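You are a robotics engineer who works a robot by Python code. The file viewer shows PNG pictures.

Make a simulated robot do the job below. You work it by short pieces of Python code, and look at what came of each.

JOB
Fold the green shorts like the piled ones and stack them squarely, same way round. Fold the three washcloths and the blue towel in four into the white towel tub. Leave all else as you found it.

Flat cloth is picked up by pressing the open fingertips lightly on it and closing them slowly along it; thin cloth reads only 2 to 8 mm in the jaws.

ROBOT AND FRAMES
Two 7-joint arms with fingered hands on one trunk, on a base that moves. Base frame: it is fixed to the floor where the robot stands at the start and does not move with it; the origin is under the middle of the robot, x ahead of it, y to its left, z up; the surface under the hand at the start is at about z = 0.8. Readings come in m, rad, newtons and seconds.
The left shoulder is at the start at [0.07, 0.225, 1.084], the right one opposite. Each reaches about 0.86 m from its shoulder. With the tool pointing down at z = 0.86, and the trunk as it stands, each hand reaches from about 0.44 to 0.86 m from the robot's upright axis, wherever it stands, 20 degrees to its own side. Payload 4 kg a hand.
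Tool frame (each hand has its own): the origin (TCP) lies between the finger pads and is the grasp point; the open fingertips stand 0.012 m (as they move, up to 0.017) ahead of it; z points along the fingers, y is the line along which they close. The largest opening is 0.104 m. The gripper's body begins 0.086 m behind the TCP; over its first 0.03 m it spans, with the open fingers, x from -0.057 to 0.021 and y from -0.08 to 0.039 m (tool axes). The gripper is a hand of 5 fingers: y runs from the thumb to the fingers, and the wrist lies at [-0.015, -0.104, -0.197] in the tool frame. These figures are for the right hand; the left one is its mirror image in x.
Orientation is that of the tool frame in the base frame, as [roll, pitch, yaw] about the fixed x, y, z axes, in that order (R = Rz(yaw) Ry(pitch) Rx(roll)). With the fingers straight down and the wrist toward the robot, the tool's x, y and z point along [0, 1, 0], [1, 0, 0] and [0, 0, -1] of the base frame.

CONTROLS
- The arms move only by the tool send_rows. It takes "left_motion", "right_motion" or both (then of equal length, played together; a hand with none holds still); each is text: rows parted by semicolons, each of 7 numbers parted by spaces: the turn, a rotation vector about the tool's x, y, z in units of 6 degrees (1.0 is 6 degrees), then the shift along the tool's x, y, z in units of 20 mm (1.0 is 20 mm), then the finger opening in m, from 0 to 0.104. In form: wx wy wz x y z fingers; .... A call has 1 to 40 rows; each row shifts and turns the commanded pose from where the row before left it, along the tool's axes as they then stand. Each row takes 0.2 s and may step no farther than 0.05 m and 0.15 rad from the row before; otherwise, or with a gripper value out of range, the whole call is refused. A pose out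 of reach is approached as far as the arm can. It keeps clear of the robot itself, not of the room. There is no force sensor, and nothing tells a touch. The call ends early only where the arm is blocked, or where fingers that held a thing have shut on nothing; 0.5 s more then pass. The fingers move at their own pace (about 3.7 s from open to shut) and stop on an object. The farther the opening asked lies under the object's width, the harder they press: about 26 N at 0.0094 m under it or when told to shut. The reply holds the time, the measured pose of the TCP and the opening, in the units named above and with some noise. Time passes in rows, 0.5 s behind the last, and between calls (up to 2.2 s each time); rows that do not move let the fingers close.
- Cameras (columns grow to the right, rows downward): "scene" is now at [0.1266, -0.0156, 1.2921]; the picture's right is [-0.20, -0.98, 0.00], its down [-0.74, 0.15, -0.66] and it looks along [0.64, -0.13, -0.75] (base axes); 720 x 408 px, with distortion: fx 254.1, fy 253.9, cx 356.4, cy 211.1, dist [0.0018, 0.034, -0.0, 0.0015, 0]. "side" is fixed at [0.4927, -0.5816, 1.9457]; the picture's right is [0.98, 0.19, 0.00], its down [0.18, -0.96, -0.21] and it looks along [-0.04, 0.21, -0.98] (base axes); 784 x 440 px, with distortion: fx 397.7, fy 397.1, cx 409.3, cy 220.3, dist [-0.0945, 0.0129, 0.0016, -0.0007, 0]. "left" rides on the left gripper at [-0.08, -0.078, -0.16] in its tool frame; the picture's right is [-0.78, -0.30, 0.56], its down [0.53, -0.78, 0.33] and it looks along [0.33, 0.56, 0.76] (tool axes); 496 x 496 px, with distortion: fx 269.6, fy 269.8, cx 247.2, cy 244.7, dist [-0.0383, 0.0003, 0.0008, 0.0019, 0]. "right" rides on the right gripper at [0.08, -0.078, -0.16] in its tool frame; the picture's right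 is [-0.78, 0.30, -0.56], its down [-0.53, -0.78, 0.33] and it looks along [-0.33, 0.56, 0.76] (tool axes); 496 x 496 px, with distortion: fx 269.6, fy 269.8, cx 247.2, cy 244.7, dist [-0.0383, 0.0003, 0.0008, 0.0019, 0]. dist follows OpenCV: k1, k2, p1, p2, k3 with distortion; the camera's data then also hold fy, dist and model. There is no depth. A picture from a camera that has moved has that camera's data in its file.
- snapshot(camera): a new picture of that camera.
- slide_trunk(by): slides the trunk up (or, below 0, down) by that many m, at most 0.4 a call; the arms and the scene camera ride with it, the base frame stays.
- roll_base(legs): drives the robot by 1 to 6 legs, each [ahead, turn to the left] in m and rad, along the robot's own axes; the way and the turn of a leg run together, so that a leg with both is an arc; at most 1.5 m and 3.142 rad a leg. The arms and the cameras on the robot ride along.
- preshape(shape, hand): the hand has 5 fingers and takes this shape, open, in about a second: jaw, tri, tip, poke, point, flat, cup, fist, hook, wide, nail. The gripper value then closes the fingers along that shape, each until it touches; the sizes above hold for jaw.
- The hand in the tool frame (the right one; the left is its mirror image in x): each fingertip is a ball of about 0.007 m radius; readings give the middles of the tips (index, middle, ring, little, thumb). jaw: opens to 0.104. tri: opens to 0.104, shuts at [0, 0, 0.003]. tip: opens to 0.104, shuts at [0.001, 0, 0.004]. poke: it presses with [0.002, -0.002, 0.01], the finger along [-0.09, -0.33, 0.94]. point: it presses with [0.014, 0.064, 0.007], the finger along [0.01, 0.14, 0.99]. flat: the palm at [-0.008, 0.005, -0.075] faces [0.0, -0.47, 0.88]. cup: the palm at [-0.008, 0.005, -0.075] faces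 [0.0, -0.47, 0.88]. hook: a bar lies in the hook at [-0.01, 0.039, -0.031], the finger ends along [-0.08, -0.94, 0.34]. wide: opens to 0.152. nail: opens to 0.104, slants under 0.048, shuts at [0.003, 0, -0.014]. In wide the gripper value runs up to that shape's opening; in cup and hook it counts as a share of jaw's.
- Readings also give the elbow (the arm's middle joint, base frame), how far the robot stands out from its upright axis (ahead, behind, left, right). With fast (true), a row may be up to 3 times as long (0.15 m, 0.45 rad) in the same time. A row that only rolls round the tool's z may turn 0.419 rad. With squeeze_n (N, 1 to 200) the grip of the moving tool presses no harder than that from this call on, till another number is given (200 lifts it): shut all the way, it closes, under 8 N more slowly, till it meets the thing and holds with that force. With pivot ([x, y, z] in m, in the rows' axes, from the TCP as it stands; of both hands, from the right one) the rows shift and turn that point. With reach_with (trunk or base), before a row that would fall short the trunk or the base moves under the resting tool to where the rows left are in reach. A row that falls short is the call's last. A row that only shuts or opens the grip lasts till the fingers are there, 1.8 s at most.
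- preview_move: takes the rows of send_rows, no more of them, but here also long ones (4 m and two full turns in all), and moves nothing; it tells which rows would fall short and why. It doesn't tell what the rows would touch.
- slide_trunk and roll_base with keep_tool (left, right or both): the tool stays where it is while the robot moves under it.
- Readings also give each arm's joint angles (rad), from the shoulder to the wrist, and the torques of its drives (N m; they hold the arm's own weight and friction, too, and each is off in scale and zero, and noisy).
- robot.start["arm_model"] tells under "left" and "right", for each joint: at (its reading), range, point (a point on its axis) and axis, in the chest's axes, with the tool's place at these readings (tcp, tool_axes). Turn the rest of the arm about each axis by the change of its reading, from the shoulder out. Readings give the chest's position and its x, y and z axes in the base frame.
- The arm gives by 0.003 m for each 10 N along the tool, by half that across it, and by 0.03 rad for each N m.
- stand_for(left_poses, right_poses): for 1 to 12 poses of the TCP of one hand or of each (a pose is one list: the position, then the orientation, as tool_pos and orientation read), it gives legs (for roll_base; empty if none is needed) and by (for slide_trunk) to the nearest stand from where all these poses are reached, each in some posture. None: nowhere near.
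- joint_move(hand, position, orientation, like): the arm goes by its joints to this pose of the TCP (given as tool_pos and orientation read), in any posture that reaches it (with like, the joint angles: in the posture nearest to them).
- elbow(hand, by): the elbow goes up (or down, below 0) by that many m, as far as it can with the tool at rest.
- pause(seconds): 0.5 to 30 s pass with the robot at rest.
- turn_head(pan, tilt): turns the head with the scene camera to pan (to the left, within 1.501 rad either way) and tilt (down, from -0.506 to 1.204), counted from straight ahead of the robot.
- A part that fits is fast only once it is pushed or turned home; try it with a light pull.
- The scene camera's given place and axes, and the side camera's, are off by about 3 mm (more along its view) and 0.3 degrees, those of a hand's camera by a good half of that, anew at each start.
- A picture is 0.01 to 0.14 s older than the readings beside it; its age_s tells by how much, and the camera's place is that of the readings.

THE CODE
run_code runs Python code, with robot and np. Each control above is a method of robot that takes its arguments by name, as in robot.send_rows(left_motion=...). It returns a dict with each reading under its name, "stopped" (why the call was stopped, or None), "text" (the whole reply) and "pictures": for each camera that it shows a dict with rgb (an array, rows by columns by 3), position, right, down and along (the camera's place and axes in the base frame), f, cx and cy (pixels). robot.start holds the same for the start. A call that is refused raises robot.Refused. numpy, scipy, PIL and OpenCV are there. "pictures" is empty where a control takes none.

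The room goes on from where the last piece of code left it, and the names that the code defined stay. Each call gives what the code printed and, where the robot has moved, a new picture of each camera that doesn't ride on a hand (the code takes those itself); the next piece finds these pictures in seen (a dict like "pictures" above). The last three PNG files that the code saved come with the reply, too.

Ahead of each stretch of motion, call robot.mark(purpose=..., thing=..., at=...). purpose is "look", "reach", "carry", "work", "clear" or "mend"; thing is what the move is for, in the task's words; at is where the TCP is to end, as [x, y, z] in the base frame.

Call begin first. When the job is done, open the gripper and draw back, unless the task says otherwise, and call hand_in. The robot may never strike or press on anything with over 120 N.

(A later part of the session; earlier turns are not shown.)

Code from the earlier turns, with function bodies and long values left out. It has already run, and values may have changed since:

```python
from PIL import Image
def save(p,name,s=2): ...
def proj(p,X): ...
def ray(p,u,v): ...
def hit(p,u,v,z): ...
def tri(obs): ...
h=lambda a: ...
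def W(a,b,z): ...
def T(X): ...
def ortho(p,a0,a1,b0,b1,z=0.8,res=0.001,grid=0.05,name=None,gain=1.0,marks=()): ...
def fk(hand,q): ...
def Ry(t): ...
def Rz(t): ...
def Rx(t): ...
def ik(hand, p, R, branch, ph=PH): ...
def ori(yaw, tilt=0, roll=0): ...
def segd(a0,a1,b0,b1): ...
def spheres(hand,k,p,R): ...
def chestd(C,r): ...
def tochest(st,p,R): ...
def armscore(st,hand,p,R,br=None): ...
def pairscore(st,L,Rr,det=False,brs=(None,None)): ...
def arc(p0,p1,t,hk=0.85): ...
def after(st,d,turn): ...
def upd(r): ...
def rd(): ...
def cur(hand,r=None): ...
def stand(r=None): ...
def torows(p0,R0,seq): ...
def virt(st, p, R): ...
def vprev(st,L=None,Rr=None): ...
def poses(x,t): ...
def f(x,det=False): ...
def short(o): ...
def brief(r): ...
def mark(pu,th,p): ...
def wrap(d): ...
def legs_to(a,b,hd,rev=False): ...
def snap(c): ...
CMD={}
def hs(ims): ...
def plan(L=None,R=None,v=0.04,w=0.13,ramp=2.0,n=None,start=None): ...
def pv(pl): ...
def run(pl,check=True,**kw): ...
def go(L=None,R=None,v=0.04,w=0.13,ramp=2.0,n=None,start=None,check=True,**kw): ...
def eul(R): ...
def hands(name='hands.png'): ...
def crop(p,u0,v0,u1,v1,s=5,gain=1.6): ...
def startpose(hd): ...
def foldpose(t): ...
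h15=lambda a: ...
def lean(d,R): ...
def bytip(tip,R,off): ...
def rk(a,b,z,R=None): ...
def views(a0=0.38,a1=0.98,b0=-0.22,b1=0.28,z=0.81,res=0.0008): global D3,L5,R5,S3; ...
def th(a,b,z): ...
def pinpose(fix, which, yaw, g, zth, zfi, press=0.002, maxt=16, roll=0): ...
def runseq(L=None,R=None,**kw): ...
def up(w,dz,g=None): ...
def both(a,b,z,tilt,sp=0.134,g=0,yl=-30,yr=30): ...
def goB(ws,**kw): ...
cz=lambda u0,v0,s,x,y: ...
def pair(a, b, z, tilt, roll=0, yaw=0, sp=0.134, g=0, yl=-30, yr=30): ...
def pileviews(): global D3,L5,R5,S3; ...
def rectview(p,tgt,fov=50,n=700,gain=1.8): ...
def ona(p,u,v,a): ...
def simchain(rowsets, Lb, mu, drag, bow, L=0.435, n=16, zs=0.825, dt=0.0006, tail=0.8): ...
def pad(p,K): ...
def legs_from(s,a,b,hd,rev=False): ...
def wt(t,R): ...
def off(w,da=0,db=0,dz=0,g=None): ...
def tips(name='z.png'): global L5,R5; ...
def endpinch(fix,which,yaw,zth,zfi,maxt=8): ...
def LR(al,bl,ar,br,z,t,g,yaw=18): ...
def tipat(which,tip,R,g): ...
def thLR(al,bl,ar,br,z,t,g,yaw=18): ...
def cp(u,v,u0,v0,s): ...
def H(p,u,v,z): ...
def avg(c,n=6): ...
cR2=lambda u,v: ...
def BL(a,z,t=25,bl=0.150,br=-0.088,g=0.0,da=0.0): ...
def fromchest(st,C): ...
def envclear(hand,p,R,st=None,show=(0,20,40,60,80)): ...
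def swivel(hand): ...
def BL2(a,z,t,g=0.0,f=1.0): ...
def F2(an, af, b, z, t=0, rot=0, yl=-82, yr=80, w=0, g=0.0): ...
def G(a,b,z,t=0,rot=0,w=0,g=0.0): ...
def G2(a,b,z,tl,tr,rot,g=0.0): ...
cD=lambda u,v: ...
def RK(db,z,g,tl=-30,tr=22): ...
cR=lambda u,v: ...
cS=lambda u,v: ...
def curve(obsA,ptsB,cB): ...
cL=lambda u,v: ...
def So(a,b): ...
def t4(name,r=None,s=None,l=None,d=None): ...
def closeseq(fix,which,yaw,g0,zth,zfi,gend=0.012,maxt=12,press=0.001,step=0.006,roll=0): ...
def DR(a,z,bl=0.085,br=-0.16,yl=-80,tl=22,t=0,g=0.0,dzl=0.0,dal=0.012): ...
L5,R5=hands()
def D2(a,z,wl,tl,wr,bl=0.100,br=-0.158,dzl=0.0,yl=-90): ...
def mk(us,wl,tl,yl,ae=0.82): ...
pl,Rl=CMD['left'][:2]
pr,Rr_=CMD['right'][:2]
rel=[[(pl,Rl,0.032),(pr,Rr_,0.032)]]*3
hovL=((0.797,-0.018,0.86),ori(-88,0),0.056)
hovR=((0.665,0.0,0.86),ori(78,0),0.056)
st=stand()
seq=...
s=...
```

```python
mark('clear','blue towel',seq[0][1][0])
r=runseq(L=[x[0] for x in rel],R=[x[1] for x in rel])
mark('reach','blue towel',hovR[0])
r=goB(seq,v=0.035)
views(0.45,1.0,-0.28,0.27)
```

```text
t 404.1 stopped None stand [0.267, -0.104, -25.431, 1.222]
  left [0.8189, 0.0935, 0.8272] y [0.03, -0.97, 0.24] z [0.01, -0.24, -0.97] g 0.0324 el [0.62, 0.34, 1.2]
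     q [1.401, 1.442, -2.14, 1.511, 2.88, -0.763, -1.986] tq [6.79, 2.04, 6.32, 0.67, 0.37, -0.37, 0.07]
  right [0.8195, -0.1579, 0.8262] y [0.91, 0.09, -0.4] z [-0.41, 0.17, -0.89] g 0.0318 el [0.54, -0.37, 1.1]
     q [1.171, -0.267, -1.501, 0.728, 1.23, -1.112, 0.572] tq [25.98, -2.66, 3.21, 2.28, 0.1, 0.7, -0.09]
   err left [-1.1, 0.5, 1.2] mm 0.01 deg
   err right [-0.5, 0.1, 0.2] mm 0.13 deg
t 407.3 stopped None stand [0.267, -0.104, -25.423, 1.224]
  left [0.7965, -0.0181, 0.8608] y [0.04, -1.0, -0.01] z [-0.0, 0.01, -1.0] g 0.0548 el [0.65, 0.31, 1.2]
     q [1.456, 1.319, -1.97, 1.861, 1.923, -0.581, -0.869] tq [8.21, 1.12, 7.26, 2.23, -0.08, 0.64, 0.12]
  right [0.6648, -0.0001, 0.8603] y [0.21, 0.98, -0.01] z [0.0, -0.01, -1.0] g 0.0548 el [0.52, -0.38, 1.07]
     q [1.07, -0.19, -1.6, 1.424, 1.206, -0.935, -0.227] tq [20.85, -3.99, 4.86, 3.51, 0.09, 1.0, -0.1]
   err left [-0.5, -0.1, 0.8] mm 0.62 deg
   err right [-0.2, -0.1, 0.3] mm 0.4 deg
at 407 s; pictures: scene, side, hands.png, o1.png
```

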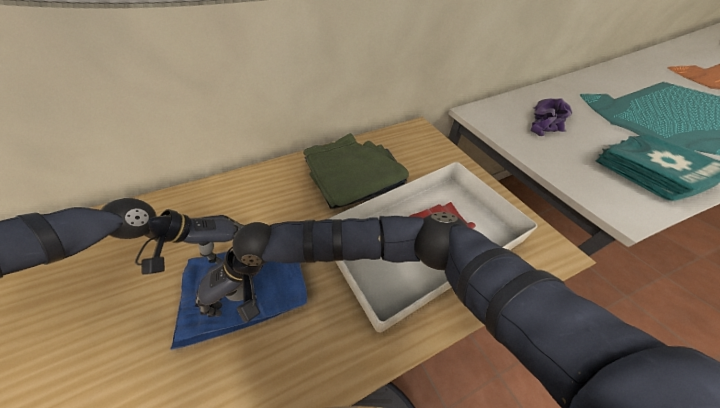

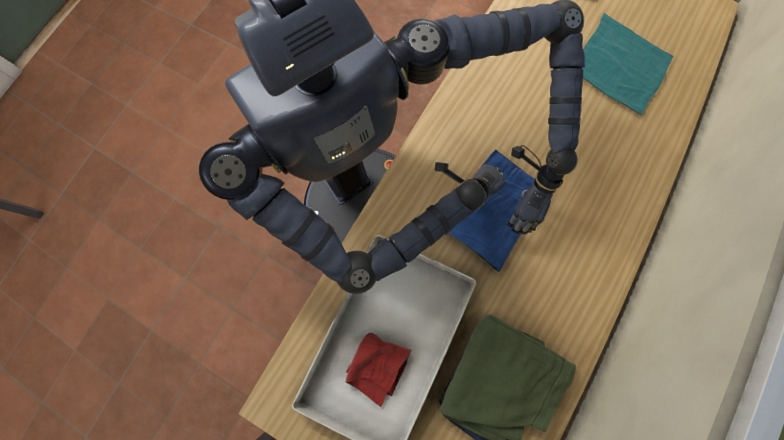

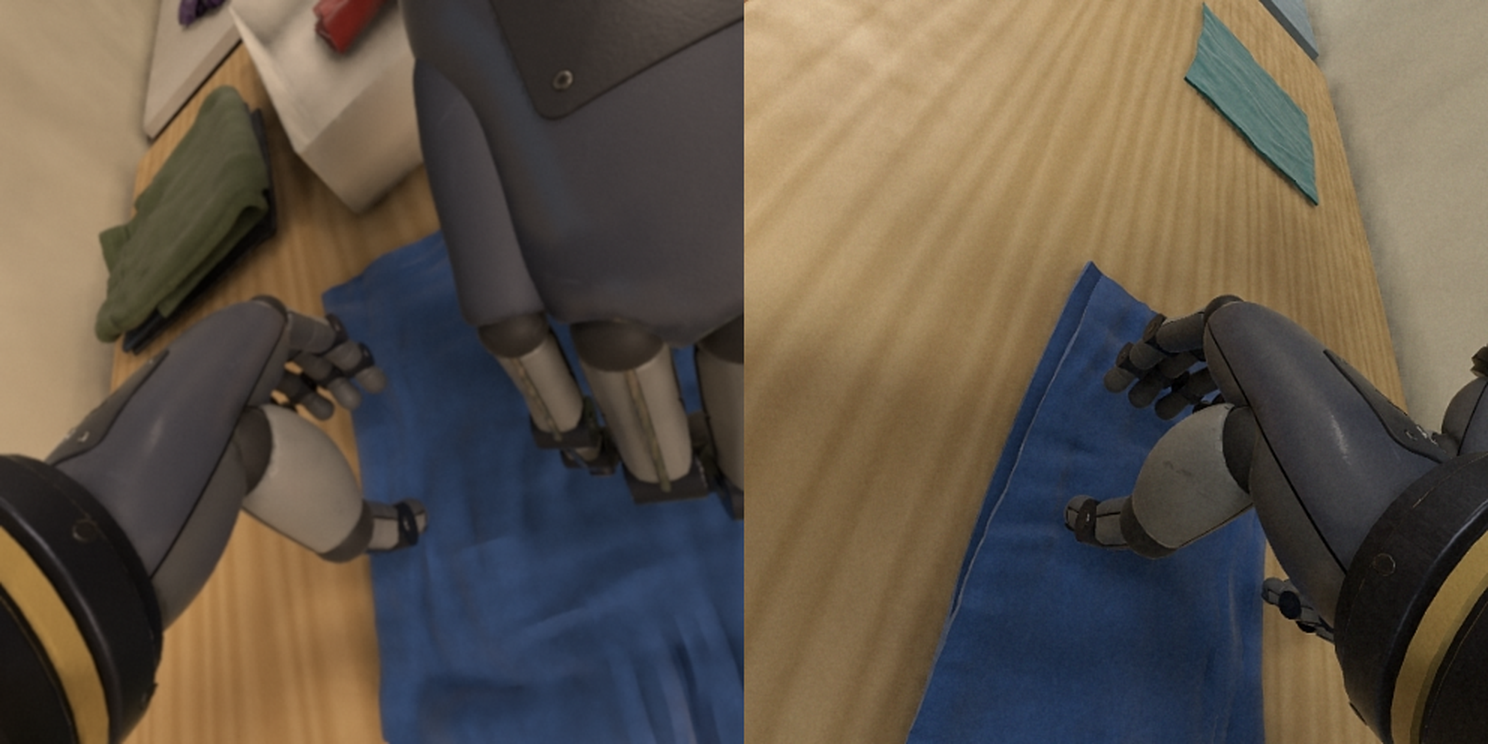

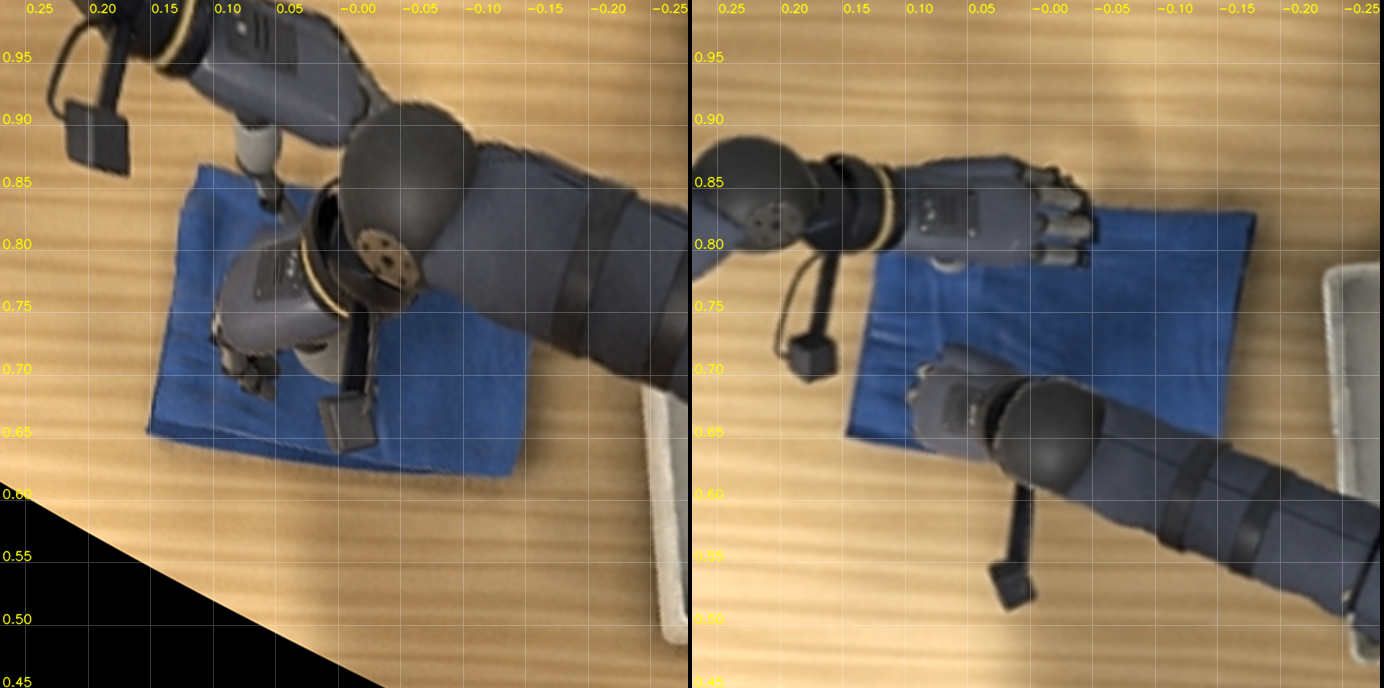

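```python
print('NL',H(R5,(1090-744)/1.5,262/1.5,0.804),'FR',H(L5,322/1.5,294/1.5,0.808))
print('hem',H(R5,(960-744)/1.5,590/1.5,0.806),'crease',H(L5,370/1.5,560/1.5,0.81))
st=stand()
fL=(0.799,-0.0255);fR=(0.667,-0.001);yL=-95;yR=80;g0=0.056
wL=pinpose(fL,'m',yL,g0,0.812,0.812);wR=pinpose(fR,'m',yR,g0,0.812,0.812)
print(wL[0],wR[0],pairscore(st,wL[:2],wR[:2],det=True))
SP=0.134
def GB(a,b,z,t=0,rot=0,w=0,g=0.0): return F2(a-SP/2,a+SP/2,b,z,t,rot,yl=-85,yr=90,w=w,g=g)
for s in (GB(0.733,-0.013,0.81,rot=-10.5),GB(0.70,-0.04,0.97,rot=-6),GB(0.66,-0.17,1.05,rot=0),GB(0.635,-0.305,1.0,rot=5),GB(0.635,-0.31,0.935,t=8,rot=5),GB(0.64,-0.38,0.865,t=20,rot=5),GB(0.645,-0.425,0.832,t=28,rot=5)):
    x=pairscore(st,(np.array(s[0][0]),s[0][1]),(np.array(s[1][0]),s[1][1]),det=True)
    print(x);print('   ',envclear('left',s[0][0],s[0][1],show=(60,80)),envclear('right',s[1][0],s[1][1],show=(40,60,80)))
```

```text
NL [0.661 0.151 0.804] FR [ 0.835 -0.183  0.808]
hem [ 0.63  -0.072  0.806] crease [0.851 0.021 0.81 ]
[ 0.79898254 -0.02569957  0.81350324] [ 6.67034787e-01 -8.02713996e-04  8.13503244e-01] (np.float64(0.006), np.float64(0.038), np.float64(100.0), array([ 0.89,  1.23, -1.4 ,  1.71,  1.91, -0.7 , -1.09]), np.float64(100.0), array([ 1.33, -0.28, -2.03,  1.31,  1.63, -0.5 , -0.31]))
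(np.float64(0.005), np.float64(0.037), np.float64(106.0), array([ 1.12,  1.22, -1.69,  1.7 ,  1.99, -0.64, -1.13]), np.float64(106.0), array([ 1.38, -0.32, -2.1 ,  1.3 ,  1.71, -0.44, -0.3 ]))
    ([(60, 0.189, 0.05), (80, 0.189, 0.05)], 'cam', 0.287, 0.14) ([(40, 0.067, 0.05), (60, 0.095, 0.05), (80, 0.122, 0.05)], 'cam', 0.187, 0.14)
(np.float64(0.029), np.float64(0.037), np.float64(52.0), array([ 0.27,  0.91, -0.08,  2.07,  1.45, -1.52, -0.57]), np.float64(94.0), array([ 1.54, -0.09, -1.71,  1.7 ,  1.62, -0.8 , -0.16]))
    ([(60, 0.235, 0.204), (80, 0.235, 0.21)], 'cam', 0.348, 0.3) ([(40, 0.1, 0.172), (60, 0.154, 0.21), (80, 0.225, 0.21)], 'cam', 0.27, 0.3)
(np.float64(0.037), np.float64(0.037), np.float64(52.0), array([ 0.82,  0.77, -0.55,  2.17,  1.32, -1.55,  0.01]), np.float64(88.0), array([ 1.58,  0.34, -1.5 ,  2.  ,  1.85, -1.03, -0.42]))
    ([(60, 0.234, 0.242), (80, 0.234, 0.29)], 'cam', 0.338, 0.38) ([(40, 0.12, 0.189), (60, 0.18, 0.25), (80, 0.226, 0.29)], 'cam', 0.305, 0.38)
(np.float64(0.037), np.float64(0.037), np.float64(94.0), array([ 1.59,  0.63, -1.68,  2.  ,  1.22, -0.9 ,  0.55]), np.float64(70.0), array([ 1.14,  0.68, -1.15,  2.05,  1.81, -1.39, -0.82]))
    ([(60, 0.17, 0.223), (80, 0.17, 0.24)], 'cam', 0.256, 0.33) ([(40, 0.14, 0.159), (60, 0.179, 0.221), (80, 0.179, 0.24)], 'cam', 0.255, 0.33)
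(np.float64(0.037), np.float64(0.037), np.float64(88.0), array([ 1.4 ,  0.52, -1.62,  1.87,  1.15, -1.04,  0.48]), np.float64(70.0), array([ 0.96,  0.73, -1.16,  1.95,  1.82, -1.29, -1.06]))
    ([(60, 0.113, 0.177), (80, 0.113, 0.177)], 'cam', 0.198, 0.273) ([(40, 0.117, 0.138), (60, 0.117, 0.171), (80, 0.117, 0.171)], 'cam', 0.178, 0.253)
(np.float64(0.037), np.float64(0.037), np.float64(94.0), array([ 1.4 ,  0.15, -1.77,  1.39,  1.31, -1.05,  0.36]), np.float64(82.0), array([ 0.93,  0.83, -1.31,  1.6 ,  2.16, -1.26, -1.62]))
    ([(60, 0.071, 0.106), (80, 0.071, 0.106)], 'cam', 0.171, 0.21) ([(40, 0.053, 0.093), (60, 0.053, 0.093), (80, 0.053, 0.093)], 'cam', 0.084, 0.159)
(np.float64(0.021), np.float64(0.037), np.float64(100.0), array([ 1.38, -0.14, -1.88,  0.91,  1.52, -1.08,  0.14]), np.float64(82.0), array([ 0.86,  0.76, -1.25,  1.28,  2.28, -1.46, -1.87]))
    ([(60, 0.049, 0.071), (80, 0.049, 0.071)], 'cam', 0.15, 0.176) ([(40, 0.034, 0.052), (60, 0.034, 0.052), (80, 0.034, 0.052)], 'cam', 0.032, 0.107)
at 407 s; pictures: none, as the robot has not moved
```

```python
fL=(0.803,-0.0265);fR=(0.671,-0.002)
wL=pinpose(fL,'m',yL,g0,0.812,0.812);wR=pinpose(fR,'m',yR,g0,0.812,0.812)
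r=go(L=[up(wL,0.015),wL],R=[up(wR,0.015),wR],v=0.02)
tips()
```

```text
t 408.8 stopped None stand [0.266, -0.104, -25.423, 1.224]
  left [0.803, -0.0266, 0.8168] y [-0.09, -1.0, 0.01] z [0.0, -0.01, -1.0] g 0.0556 el [0.67, 0.29, 1.18]
     q [1.3, 1.213, -1.906, 1.7, 2.114, -0.579, -1.196] tq [8.49, 2.64, 5.4, 1.12, -0.37, 0.48, 0.05]
  right [0.6703, -0.0015, 0.8161] y [0.17, 0.98, 0.01] z [0.0, 0.01, -1.0] g 0.0552 el [0.51, -0.38, 1.05]
     q [0.993, -0.201, -1.625, 1.299, 1.248, -0.866, -0.4] tq [16.19, -3.76, 3.45, 3.16, 0.06, 0.86, -0.11]
   err left [0.0, 0.1, 3.3] mm 0.29 deg
   err right [-0.7, 0.3, 2.6] mm 0.09 deg
at 409 s; pictures: scene, side, z.png
```

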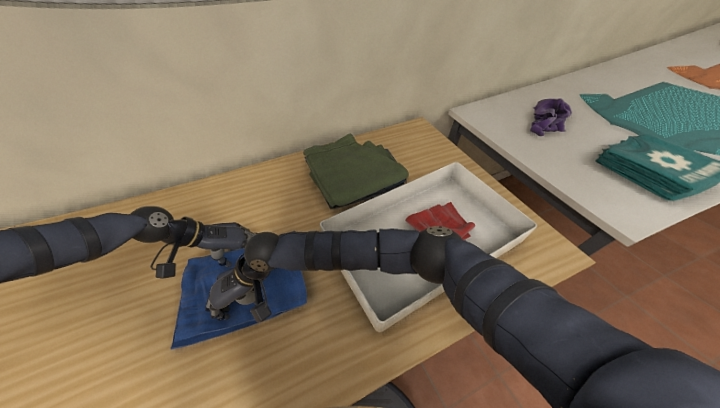

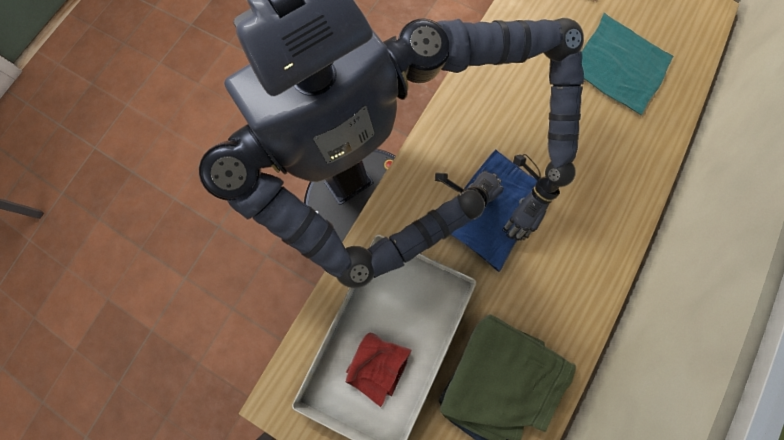

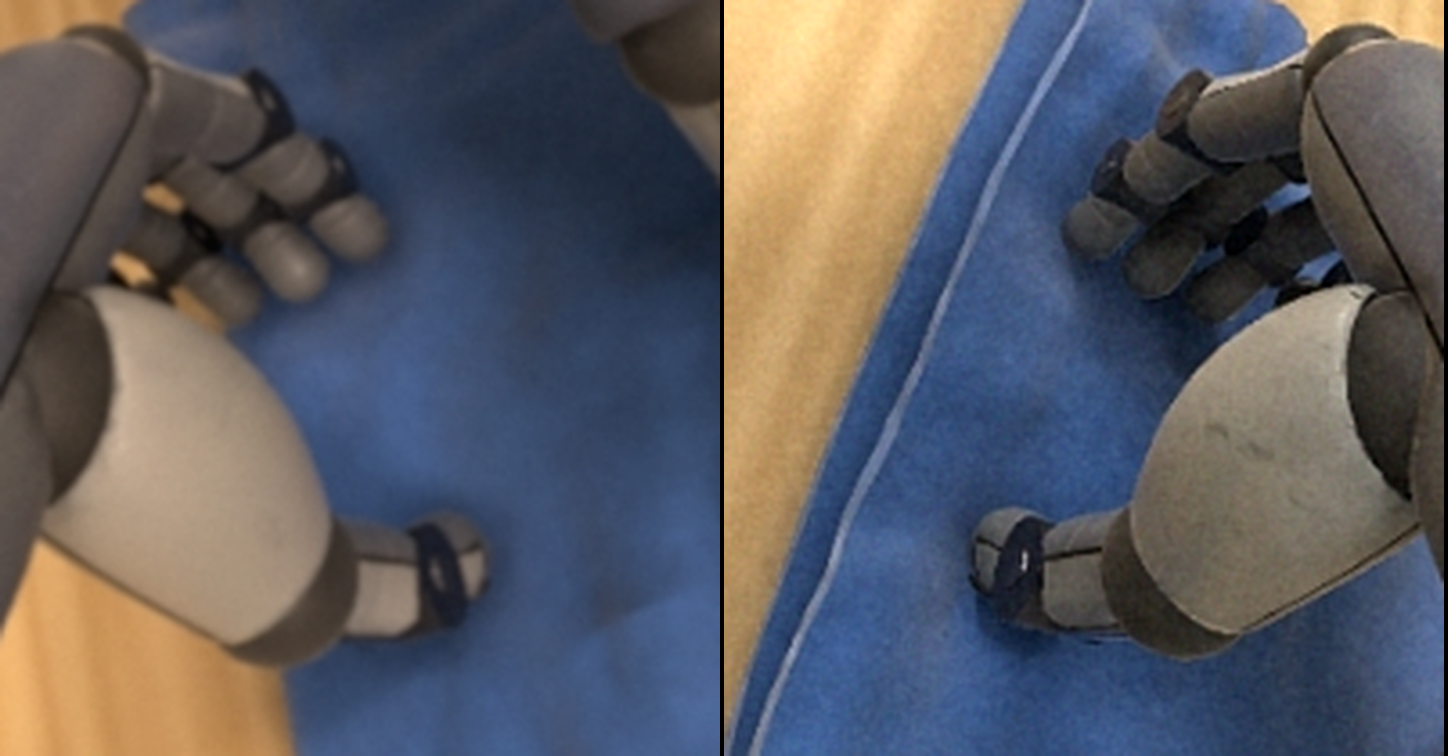

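```python
mark('work','blue towel',wR[0])
sL=closeseq(fL,'m',yL,g0,0.8125,0.8125,gend=0.010,step=0.006);sR=closeseq(fR,'m',yR,g0,0.8125,0.8125,gend=0.010,step=0.006)
print([(round(s[0][2],4),round(s[2],3)) for s in sL])
r=runseq(L=sL,R=sR)
print([l for l in r['text'].split('\n') if 'tip' in l][:4])
views(0.45,1.0,-0.28,0.27);tips()
```

```text
[(np.float64(0.815), np.float64(0.05)), (np.float64(0.815), np.float64(0.044)), (np.float64(0.815), np.float64(0.038)), (np.float64(0.815), np.float64(0.032)), (np.float64(0.815), np.float64(0.026)), (np.float64(0.815), np.float64(0.02)), (np.float64(0.817), 0.0), (np.float64(0.817), 0.0), (np.float64(0.817), 0.0)]
t 411.1 stopped None stand [0.267, -0.104, -25.427, 1.224]
  left [0.8021, -0.026, 0.8187] y [-0.09, -1.0, 0.04] z [-0.01, -0.04, -1.0] g 0.0164 el [0.67, 0.29, 1.18]
     q [1.278, 1.223, -1.88, 1.696, 2.162, -0.59, -1.246] tq [9.71, 3.3, 6.76, 1.29, -0.16, 0.37, -0.01]
  right [0.6705, -0.0024, 0.8178] y [0.17, 0.98, 0.04] z [0.01, 0.04, -1.0] g 0.0158 el [0.51, -0.38, 1.05]
     q [0.986, -0.182, -1.616, 1.316, 1.253, -0.852, -0.412] tq [19.1, -4.36, 3.9, 3.54, 0.28, 0.67, 0.03]
   err left [-0.9, 0.6, 1.7] mm 0.26 deg
   err right [-0.5, -0.5, 0.8] mm 0.26 deg
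['left_fingertips: [[-0.0059, 0.0145, 0.0027], [0.0113, 0.0124, 0.0025], [0.0283, 0.0113, 0.0006], [0.0421, 0.0137, -0.0119], [-0.0016, -0.0068, -0.0009]]', 'right_fingertips: [[0.0063, 0.0131, 0.0023], [-0.0111, 0.0137, 0.003], [-0.0271, 0.0111, -0.0001], [-0.0434, 0.012, -0.0124], [0.0017, -0.008, 0.0016]]']
at 411 s; pictures: scene, side, hands.png, o1.png, z.png
```

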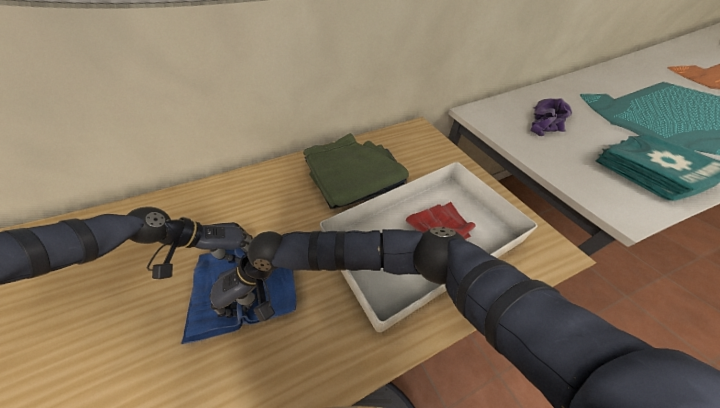

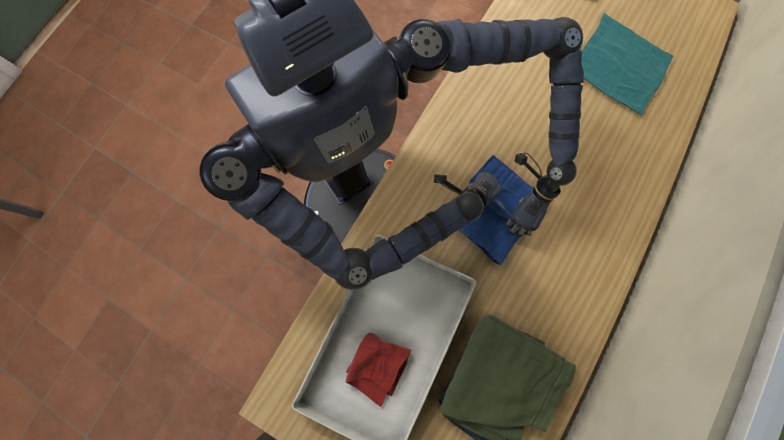

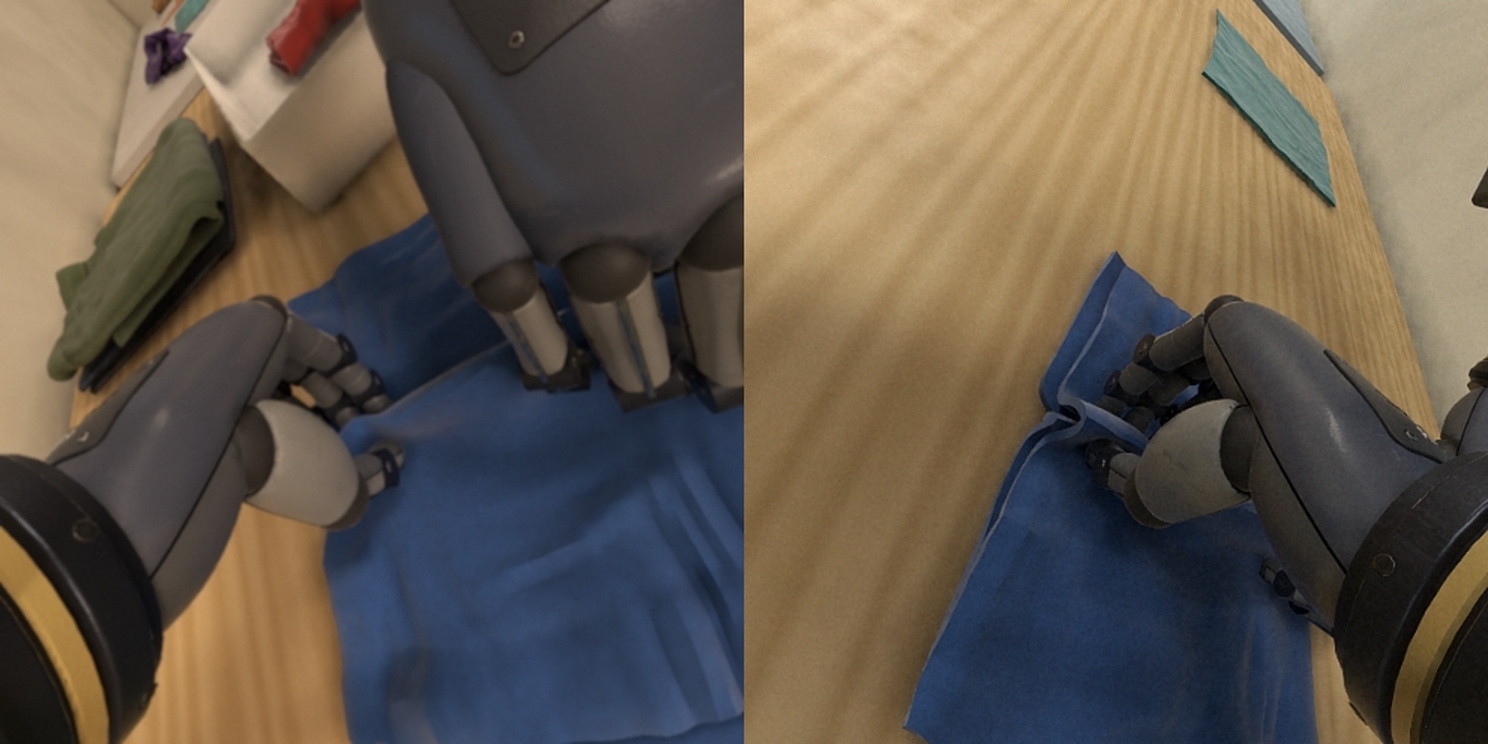

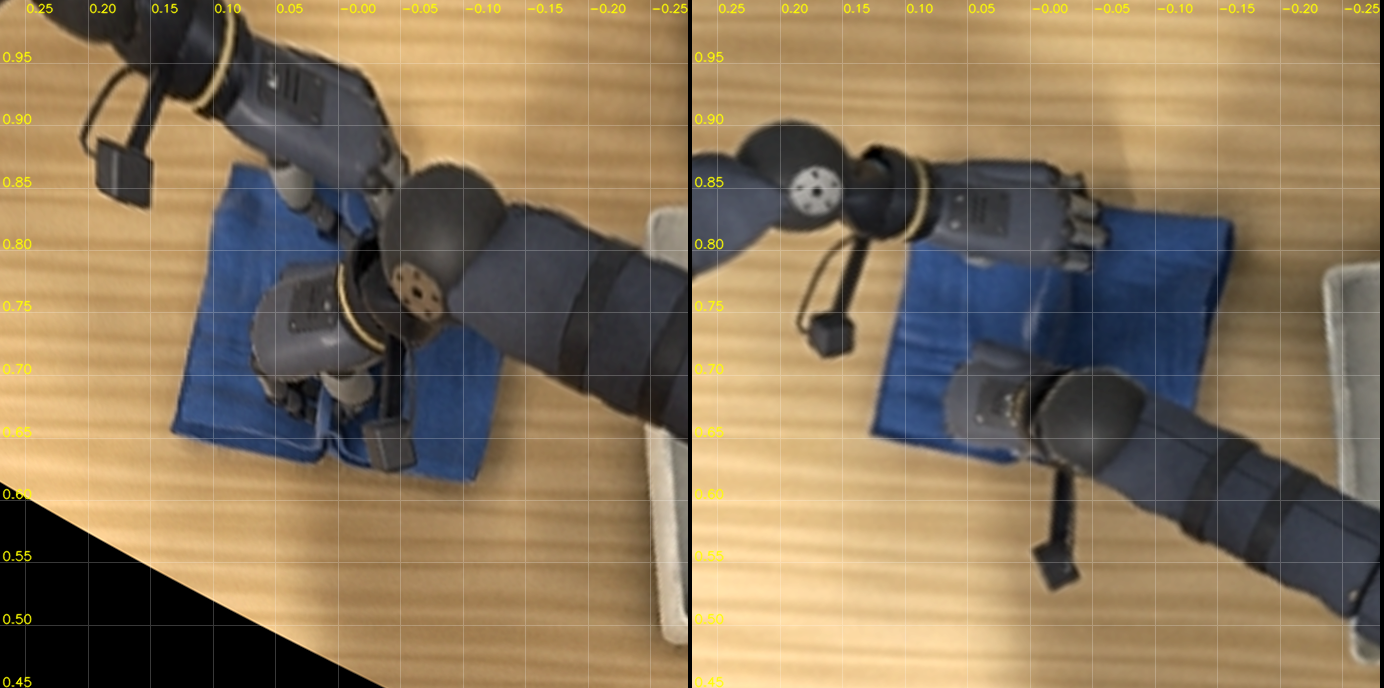

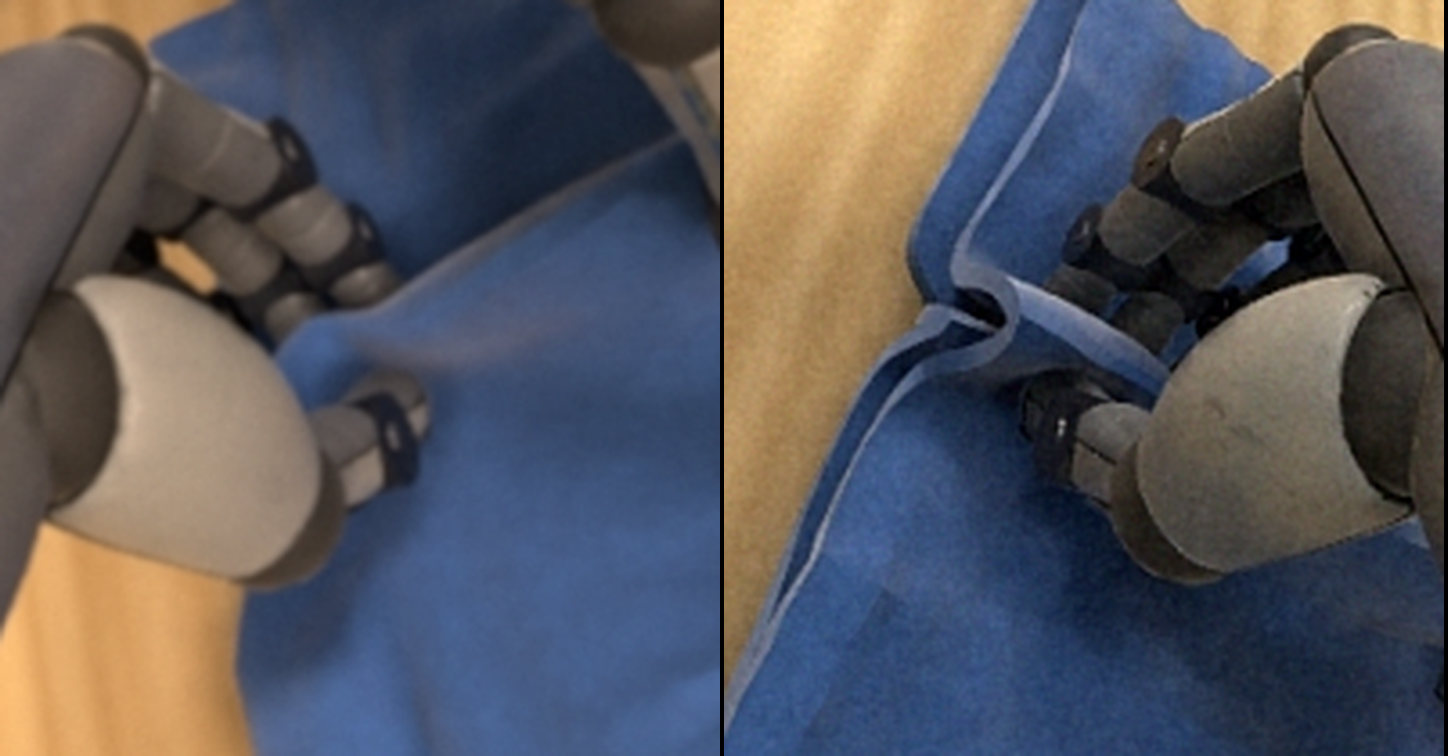

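```python
pl,Rl=CMD['left'][:2];pr,Rr_=CMD['right'][:2]
SP=float(np.linalg.norm(pl-pr));print(SP,(pl+pr)/2)
seq=[[(pl+[0,0,0.006],Rl,0.0),(pr+[0,0,0.006],Rr_,0.0)],GB(0.735,-0.018,0.89,rot=-10),GB(0.715,-0.04,0.985,rot=-7),GB(0.685,-0.10,1.05,rot=-3)]
mark('work','blue towel',seq[-1][1][0])
r=goB(seq,v=0.026,ramp=3.5)
print([l for l in r['text'].split('\n') if 'tip' in l][:4])
L5,R5=hands()
S3=snap('scene');Image.fromarray(S3['rgb']).resize((1440,816),Image.LANCZOS).save('s.png')
```

```text
0.13426582965190512 [ 0.73700462 -0.01425061  0.8170077 ]
t 414.4 stopped None stand [0.267, -0.104, -25.423, 1.224]
  left [0.7515, -0.1039, 1.051] y [0.03, -1.0, 0.0] z [-0.0, -0.0, -1.0] g 0.0102 el [0.67, 0.3, 1.25]
     q [1.803, 1.257, -1.752, 2.136, 1.815, -0.939, -0.272] tq [9.93, -2.35, 7.55, -0.2, -0.37, 0.79, 0.14]
  right [0.6174, -0.0965, 1.0498] y [0.05, 1.0, 0.0] z [0.0, 0.0, -1.0] g 0.0084 el [0.52, -0.49, 1.2]
     q [1.494, 0.103, -1.431, 1.855, 1.682, -1.087, -0.246] tq [22.16, 0.05, 6.05, 0.02, 0.35, 0.91, -0.08]
   err left [-0.6, -0.4, 1.0] mm 0.17 deg
   err right [-0.5, -0.0, -0.2] mm 0.13 deg
['left_fingertips: [[-0.0057, 0.0131, 0.0035], [0.0119, 0.012, 0.0024], [0.0277, 0.0074, 0.0011], [0.0432, 0.0083, -0.0132], [-0.0019, -0.0069, 0.0001]]', 'right_fingertips: [[0.0055, 0.0118, 0.0039], [-0.011, 0.0113, 0.0029], [-0.0278, 0.0068, 0.0005], [-0.0419, 0.0082, -0.0124], [0.0017, -0.008, 0.0016]]']
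at 415 s; pictures: scene, side, hands.png, s.png
```

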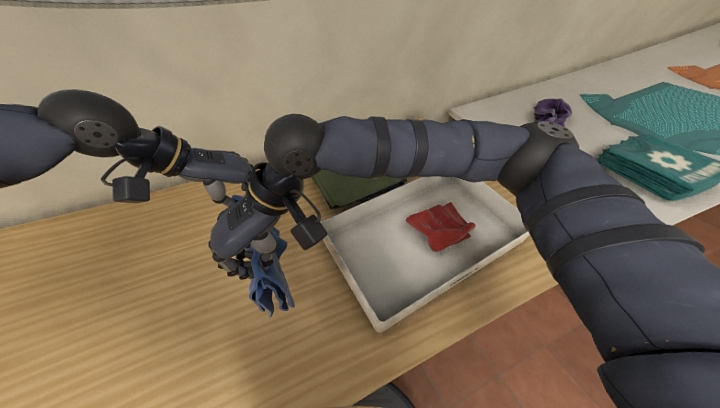

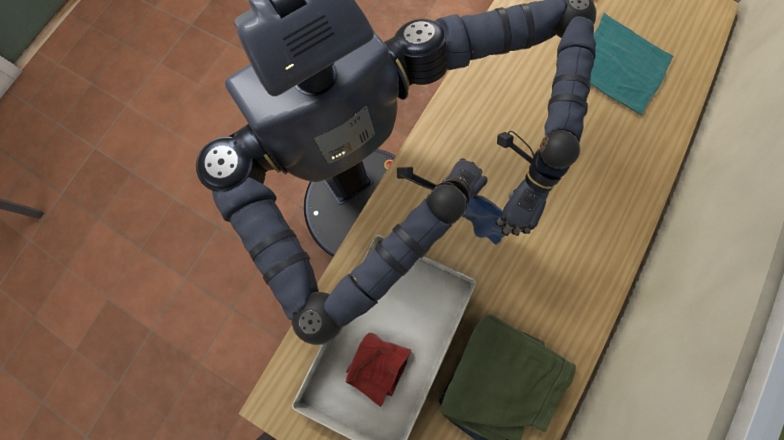

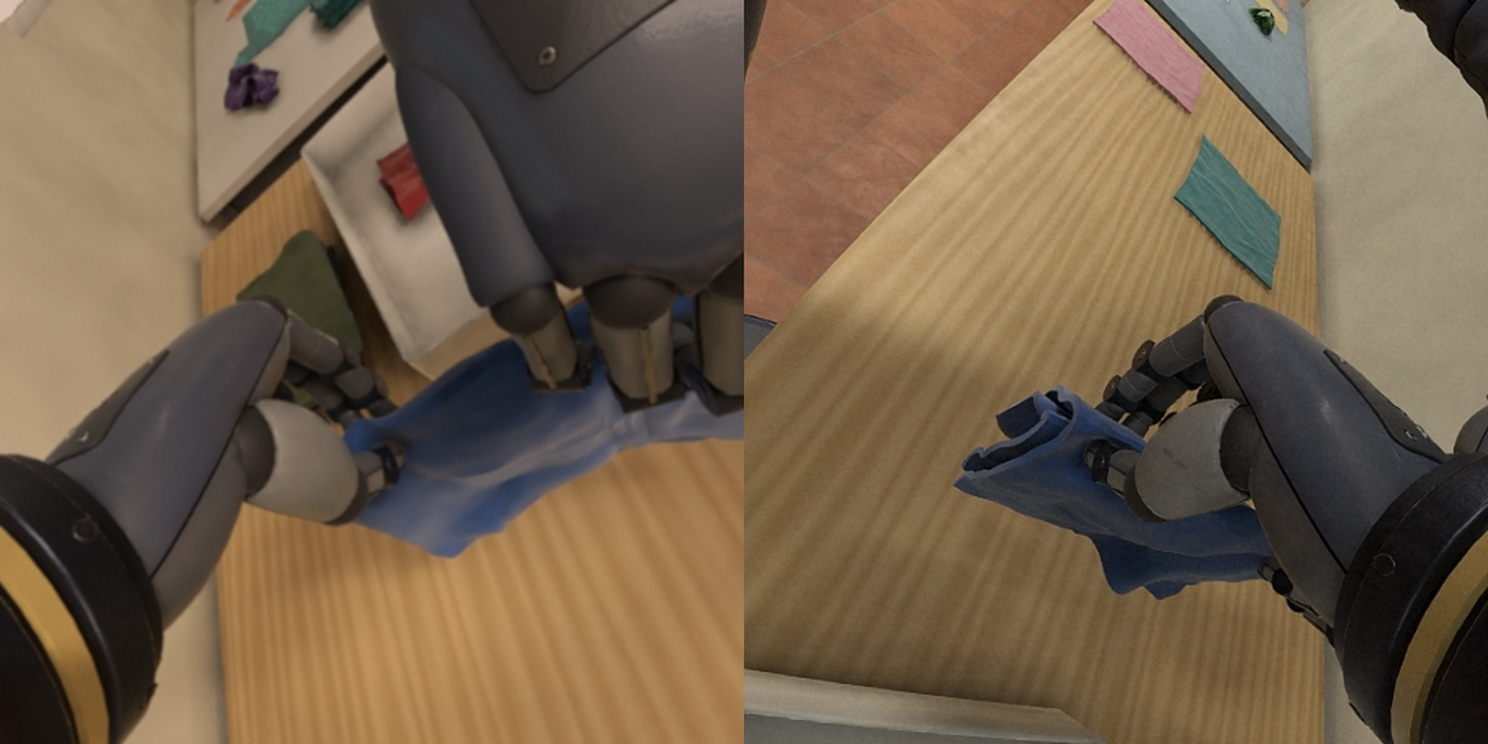

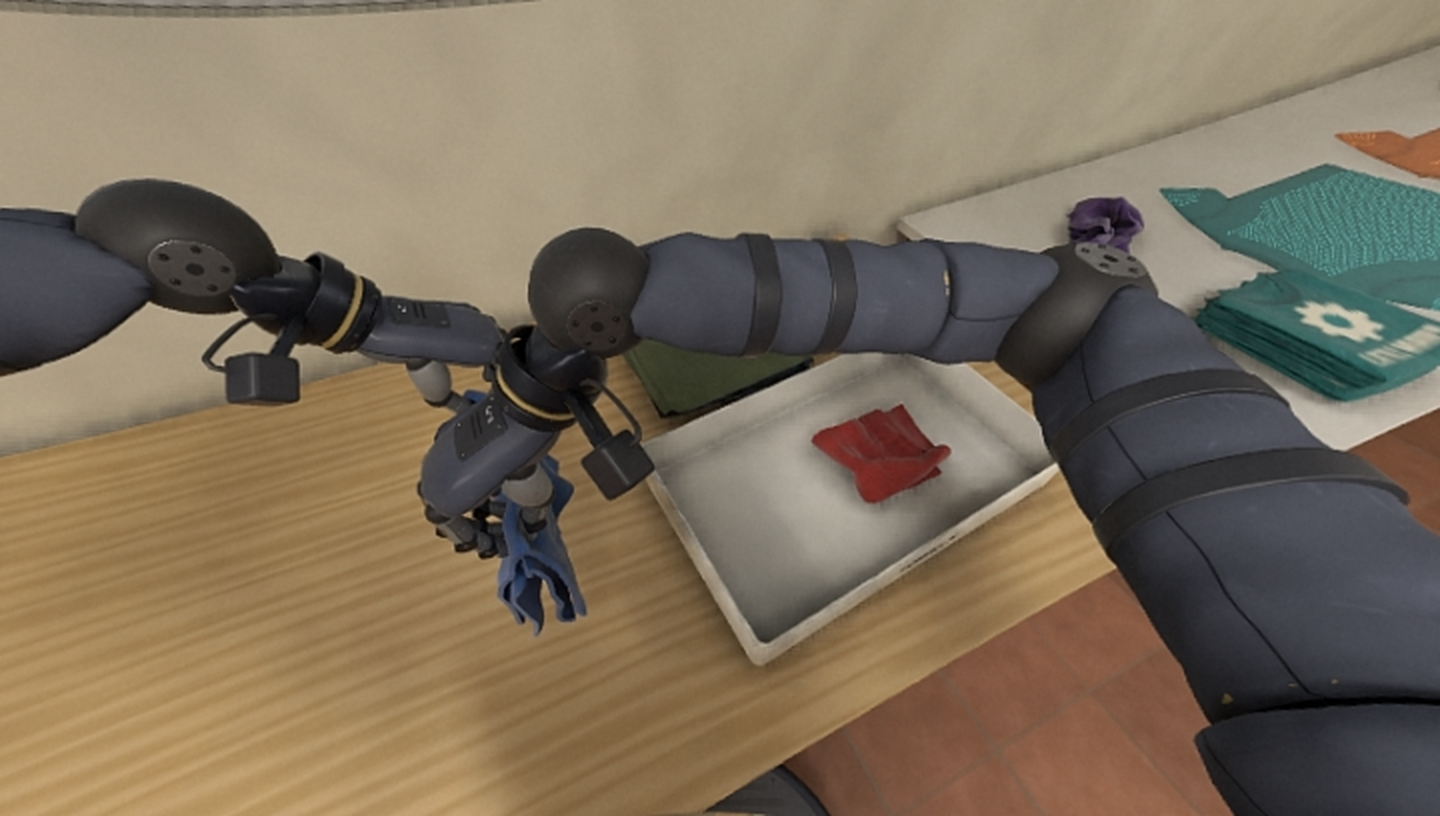

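```python
SP=0.136
seq=[GB(0.655,-0.20,1.062,rot=1,t=3),GB(0.636,-0.305,1.04,rot=5,t=14),GB(0.634,-0.322,0.955,rot=5,t=26)]
mark('carry','blue towel',GB(0.643,-0.43,0.83,rot=5)[1][0])
r=goB(seq,v=0.032,ramp=3)
L5,R5=hands()
S3=snap('scene');D3=snap('side');Image.fromarray(hs([crop(S3,280,150,520,370,3.4,1.2),crop(D3,290,220,510,440,3.4,1.2)])).save('s.png')
```

```text
t 418.4 stopped None stand [0.267, -0.105, -25.427, 1.225]
  left [0.7019, -0.3166, 0.9551] y [0.17, -0.88, -0.44] z [-0.04, 0.44, -0.9] g 0.007 el [0.74, -0.01, 1.27]
     q [1.726, 0.248, -1.911, 1.613, 1.602, -1.101, 0.398] tq [17.93, 1.7, 7.99, 0.05, -0.96, 0.24, 0.09]
  right [0.5662, -0.3287, 0.9548] y [-0.08, 0.89, 0.44] z [-0.04, 0.44, -0.9] g 0.008 el [0.31, -0.63, 1.09]
     q [0.946, 0.827, -1.185, 1.822, 2.22, -1.239, -1.391] tq [19.79, 3.79, 4.4, 2.79, 0.87, 0.21, 0.0]
   err left [0.2, -0.5, 0.1] mm 0.19 deg
   err right [-0.1, -0.8, -0.2] mm 0.28 deg
at 419 s; pictures: scene, side, hands.png, s.png
```

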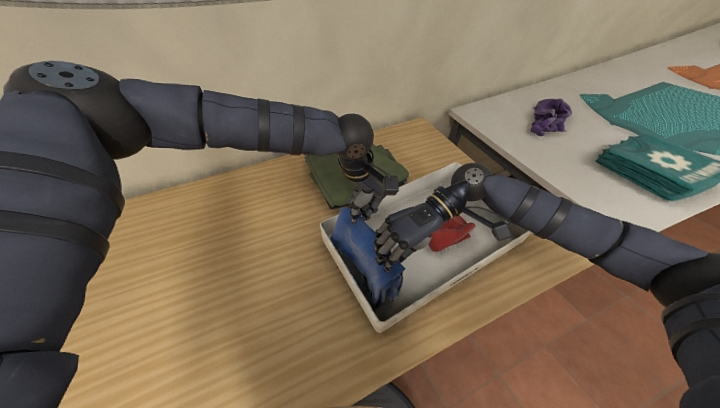

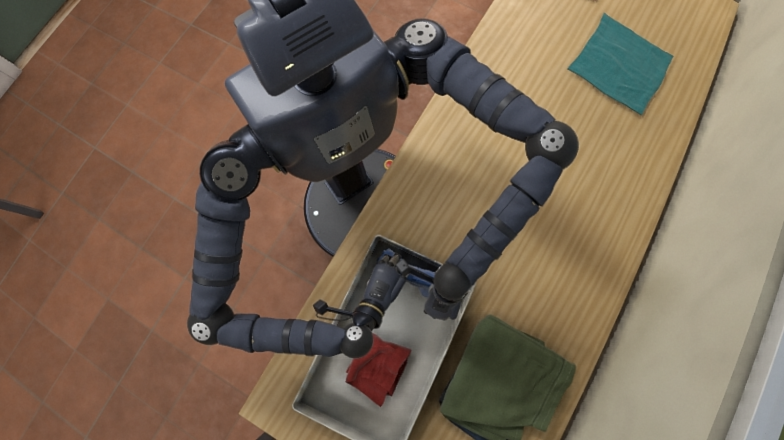

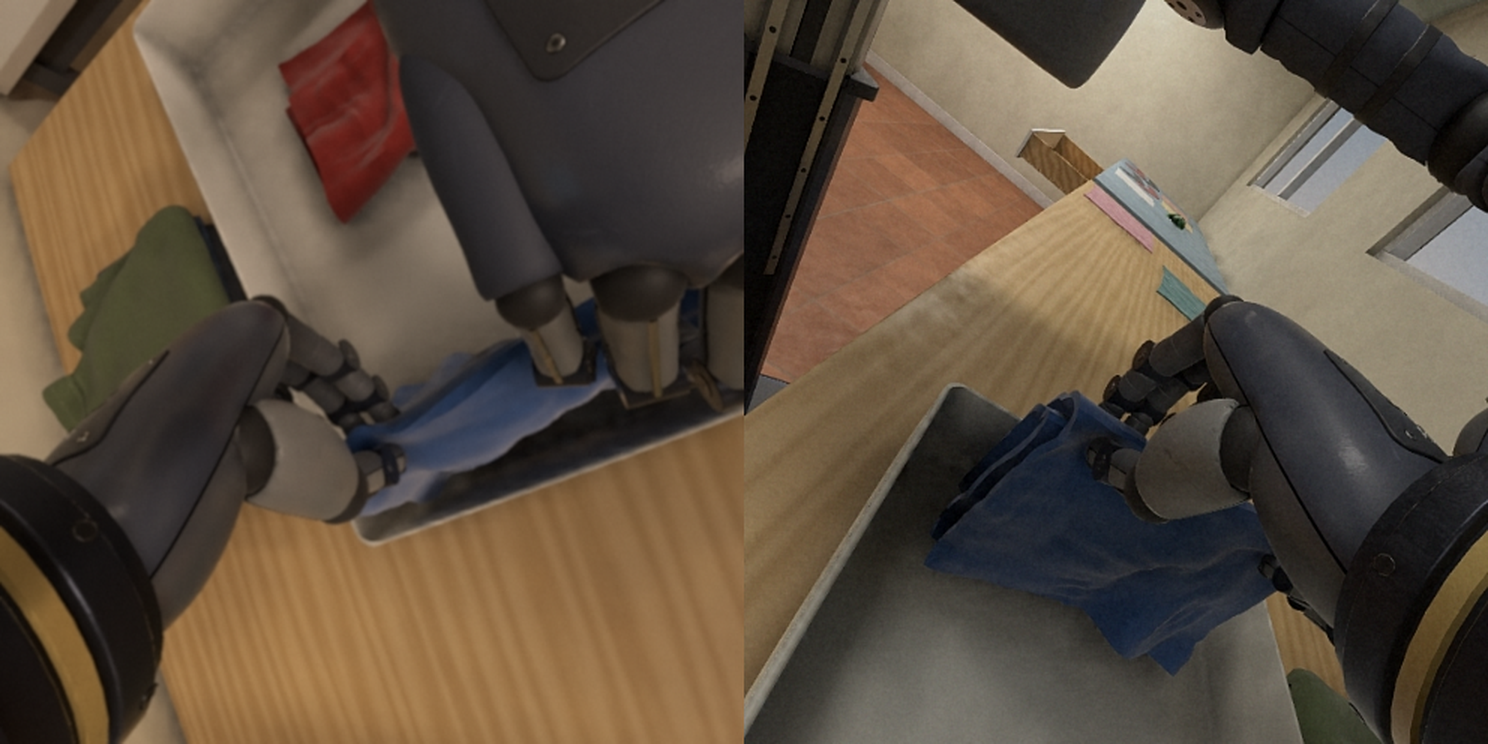

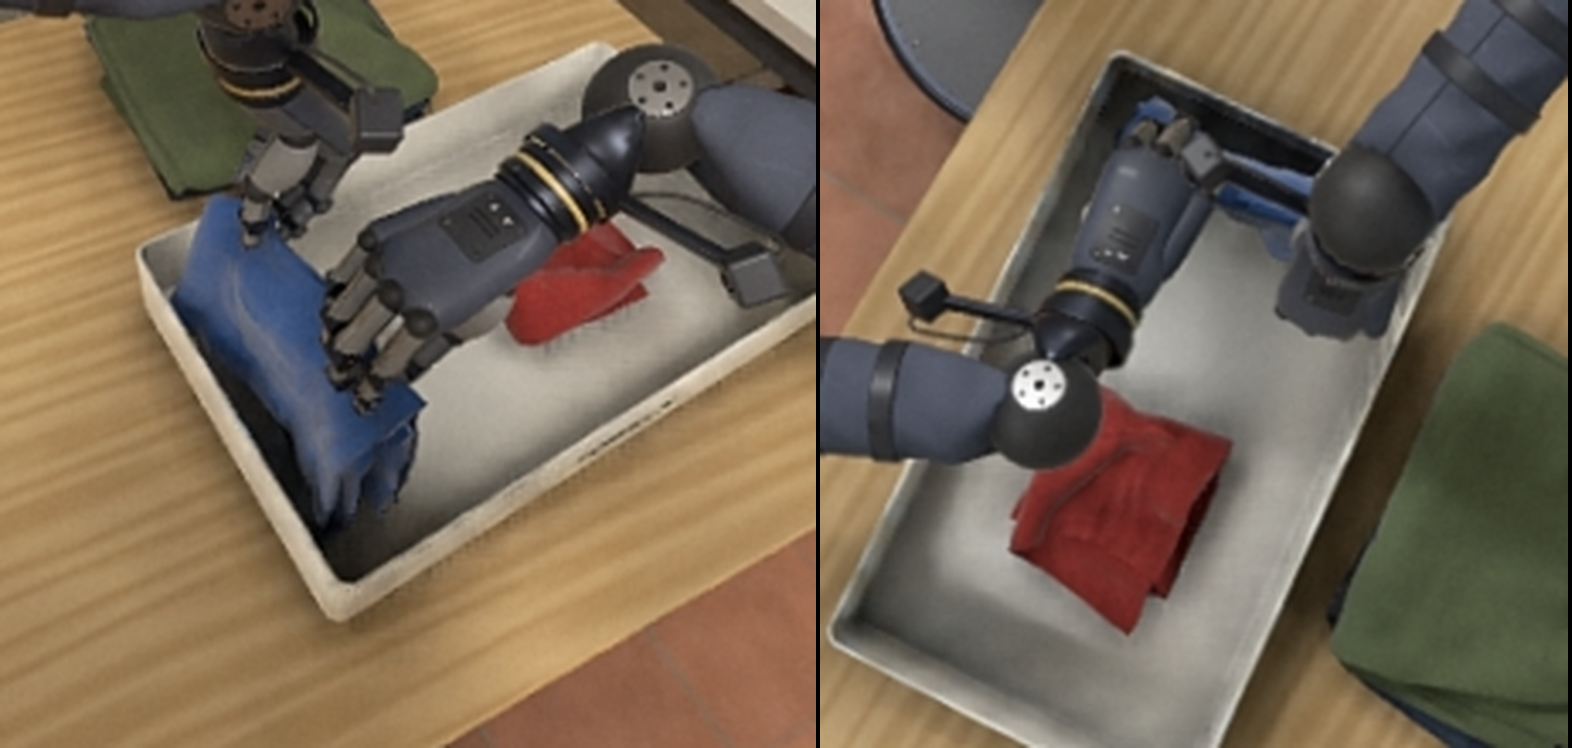

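```python
for nm,(u,v) in dict(near=(925,567),mid=(1075,607),rip=(1122,655),rip2=(1148,652),far=(1175,675)).items():
    print(nm,[H(R5,(u-744)/1.5,v/1.5,z).round(3) for z in (0.815,0.83)])
print('L rip',[H(L5,455/1.5,353/1.5,z).round(3) for z in (0.815,0.83)])
print('side rip',[H(D3,*cp(1278-820,257,290,220,3.4),z).round(3) for z in (0.815,0.83)])
X,e=tri([(R5,(925-744)/1.5,567/1.5),(S3,*cp(400,500,280,150,3.4))]);print(T(X),e)
```

```text
near [array([ 0.542, -0.343,  0.815]), array([ 0.539, -0.351,  0.83 ])]
mid [array([ 0.649, -0.32 ,  0.815]), array([ 0.64, -0.33,  0.83])]
rip [array([ 0.694, -0.336,  0.815]), array([ 0.682, -0.344,  0.83 ])]
rip2 [array([ 0.718, -0.325,  0.815]), array([ 0.705, -0.334,  0.83 ])]
far [array([ 0.745, -0.331,  0.815]), array([ 0.73, -0.34,  0.83])]
L rip [array([ 0.681, -0.348,  0.815]), array([ 0.678, -0.347,  0.83 ])]
side rip [array([ 0.678, -0.345,  0.815]), array([ 0.678, -0.345,  0.83 ])]
[ 0.53876389 -0.34332566  0.81429208] [array([-3.5, -1. ]), array([-0.7, -1.2])]
at 419 s; pictures: none, as the robot has not moved
```

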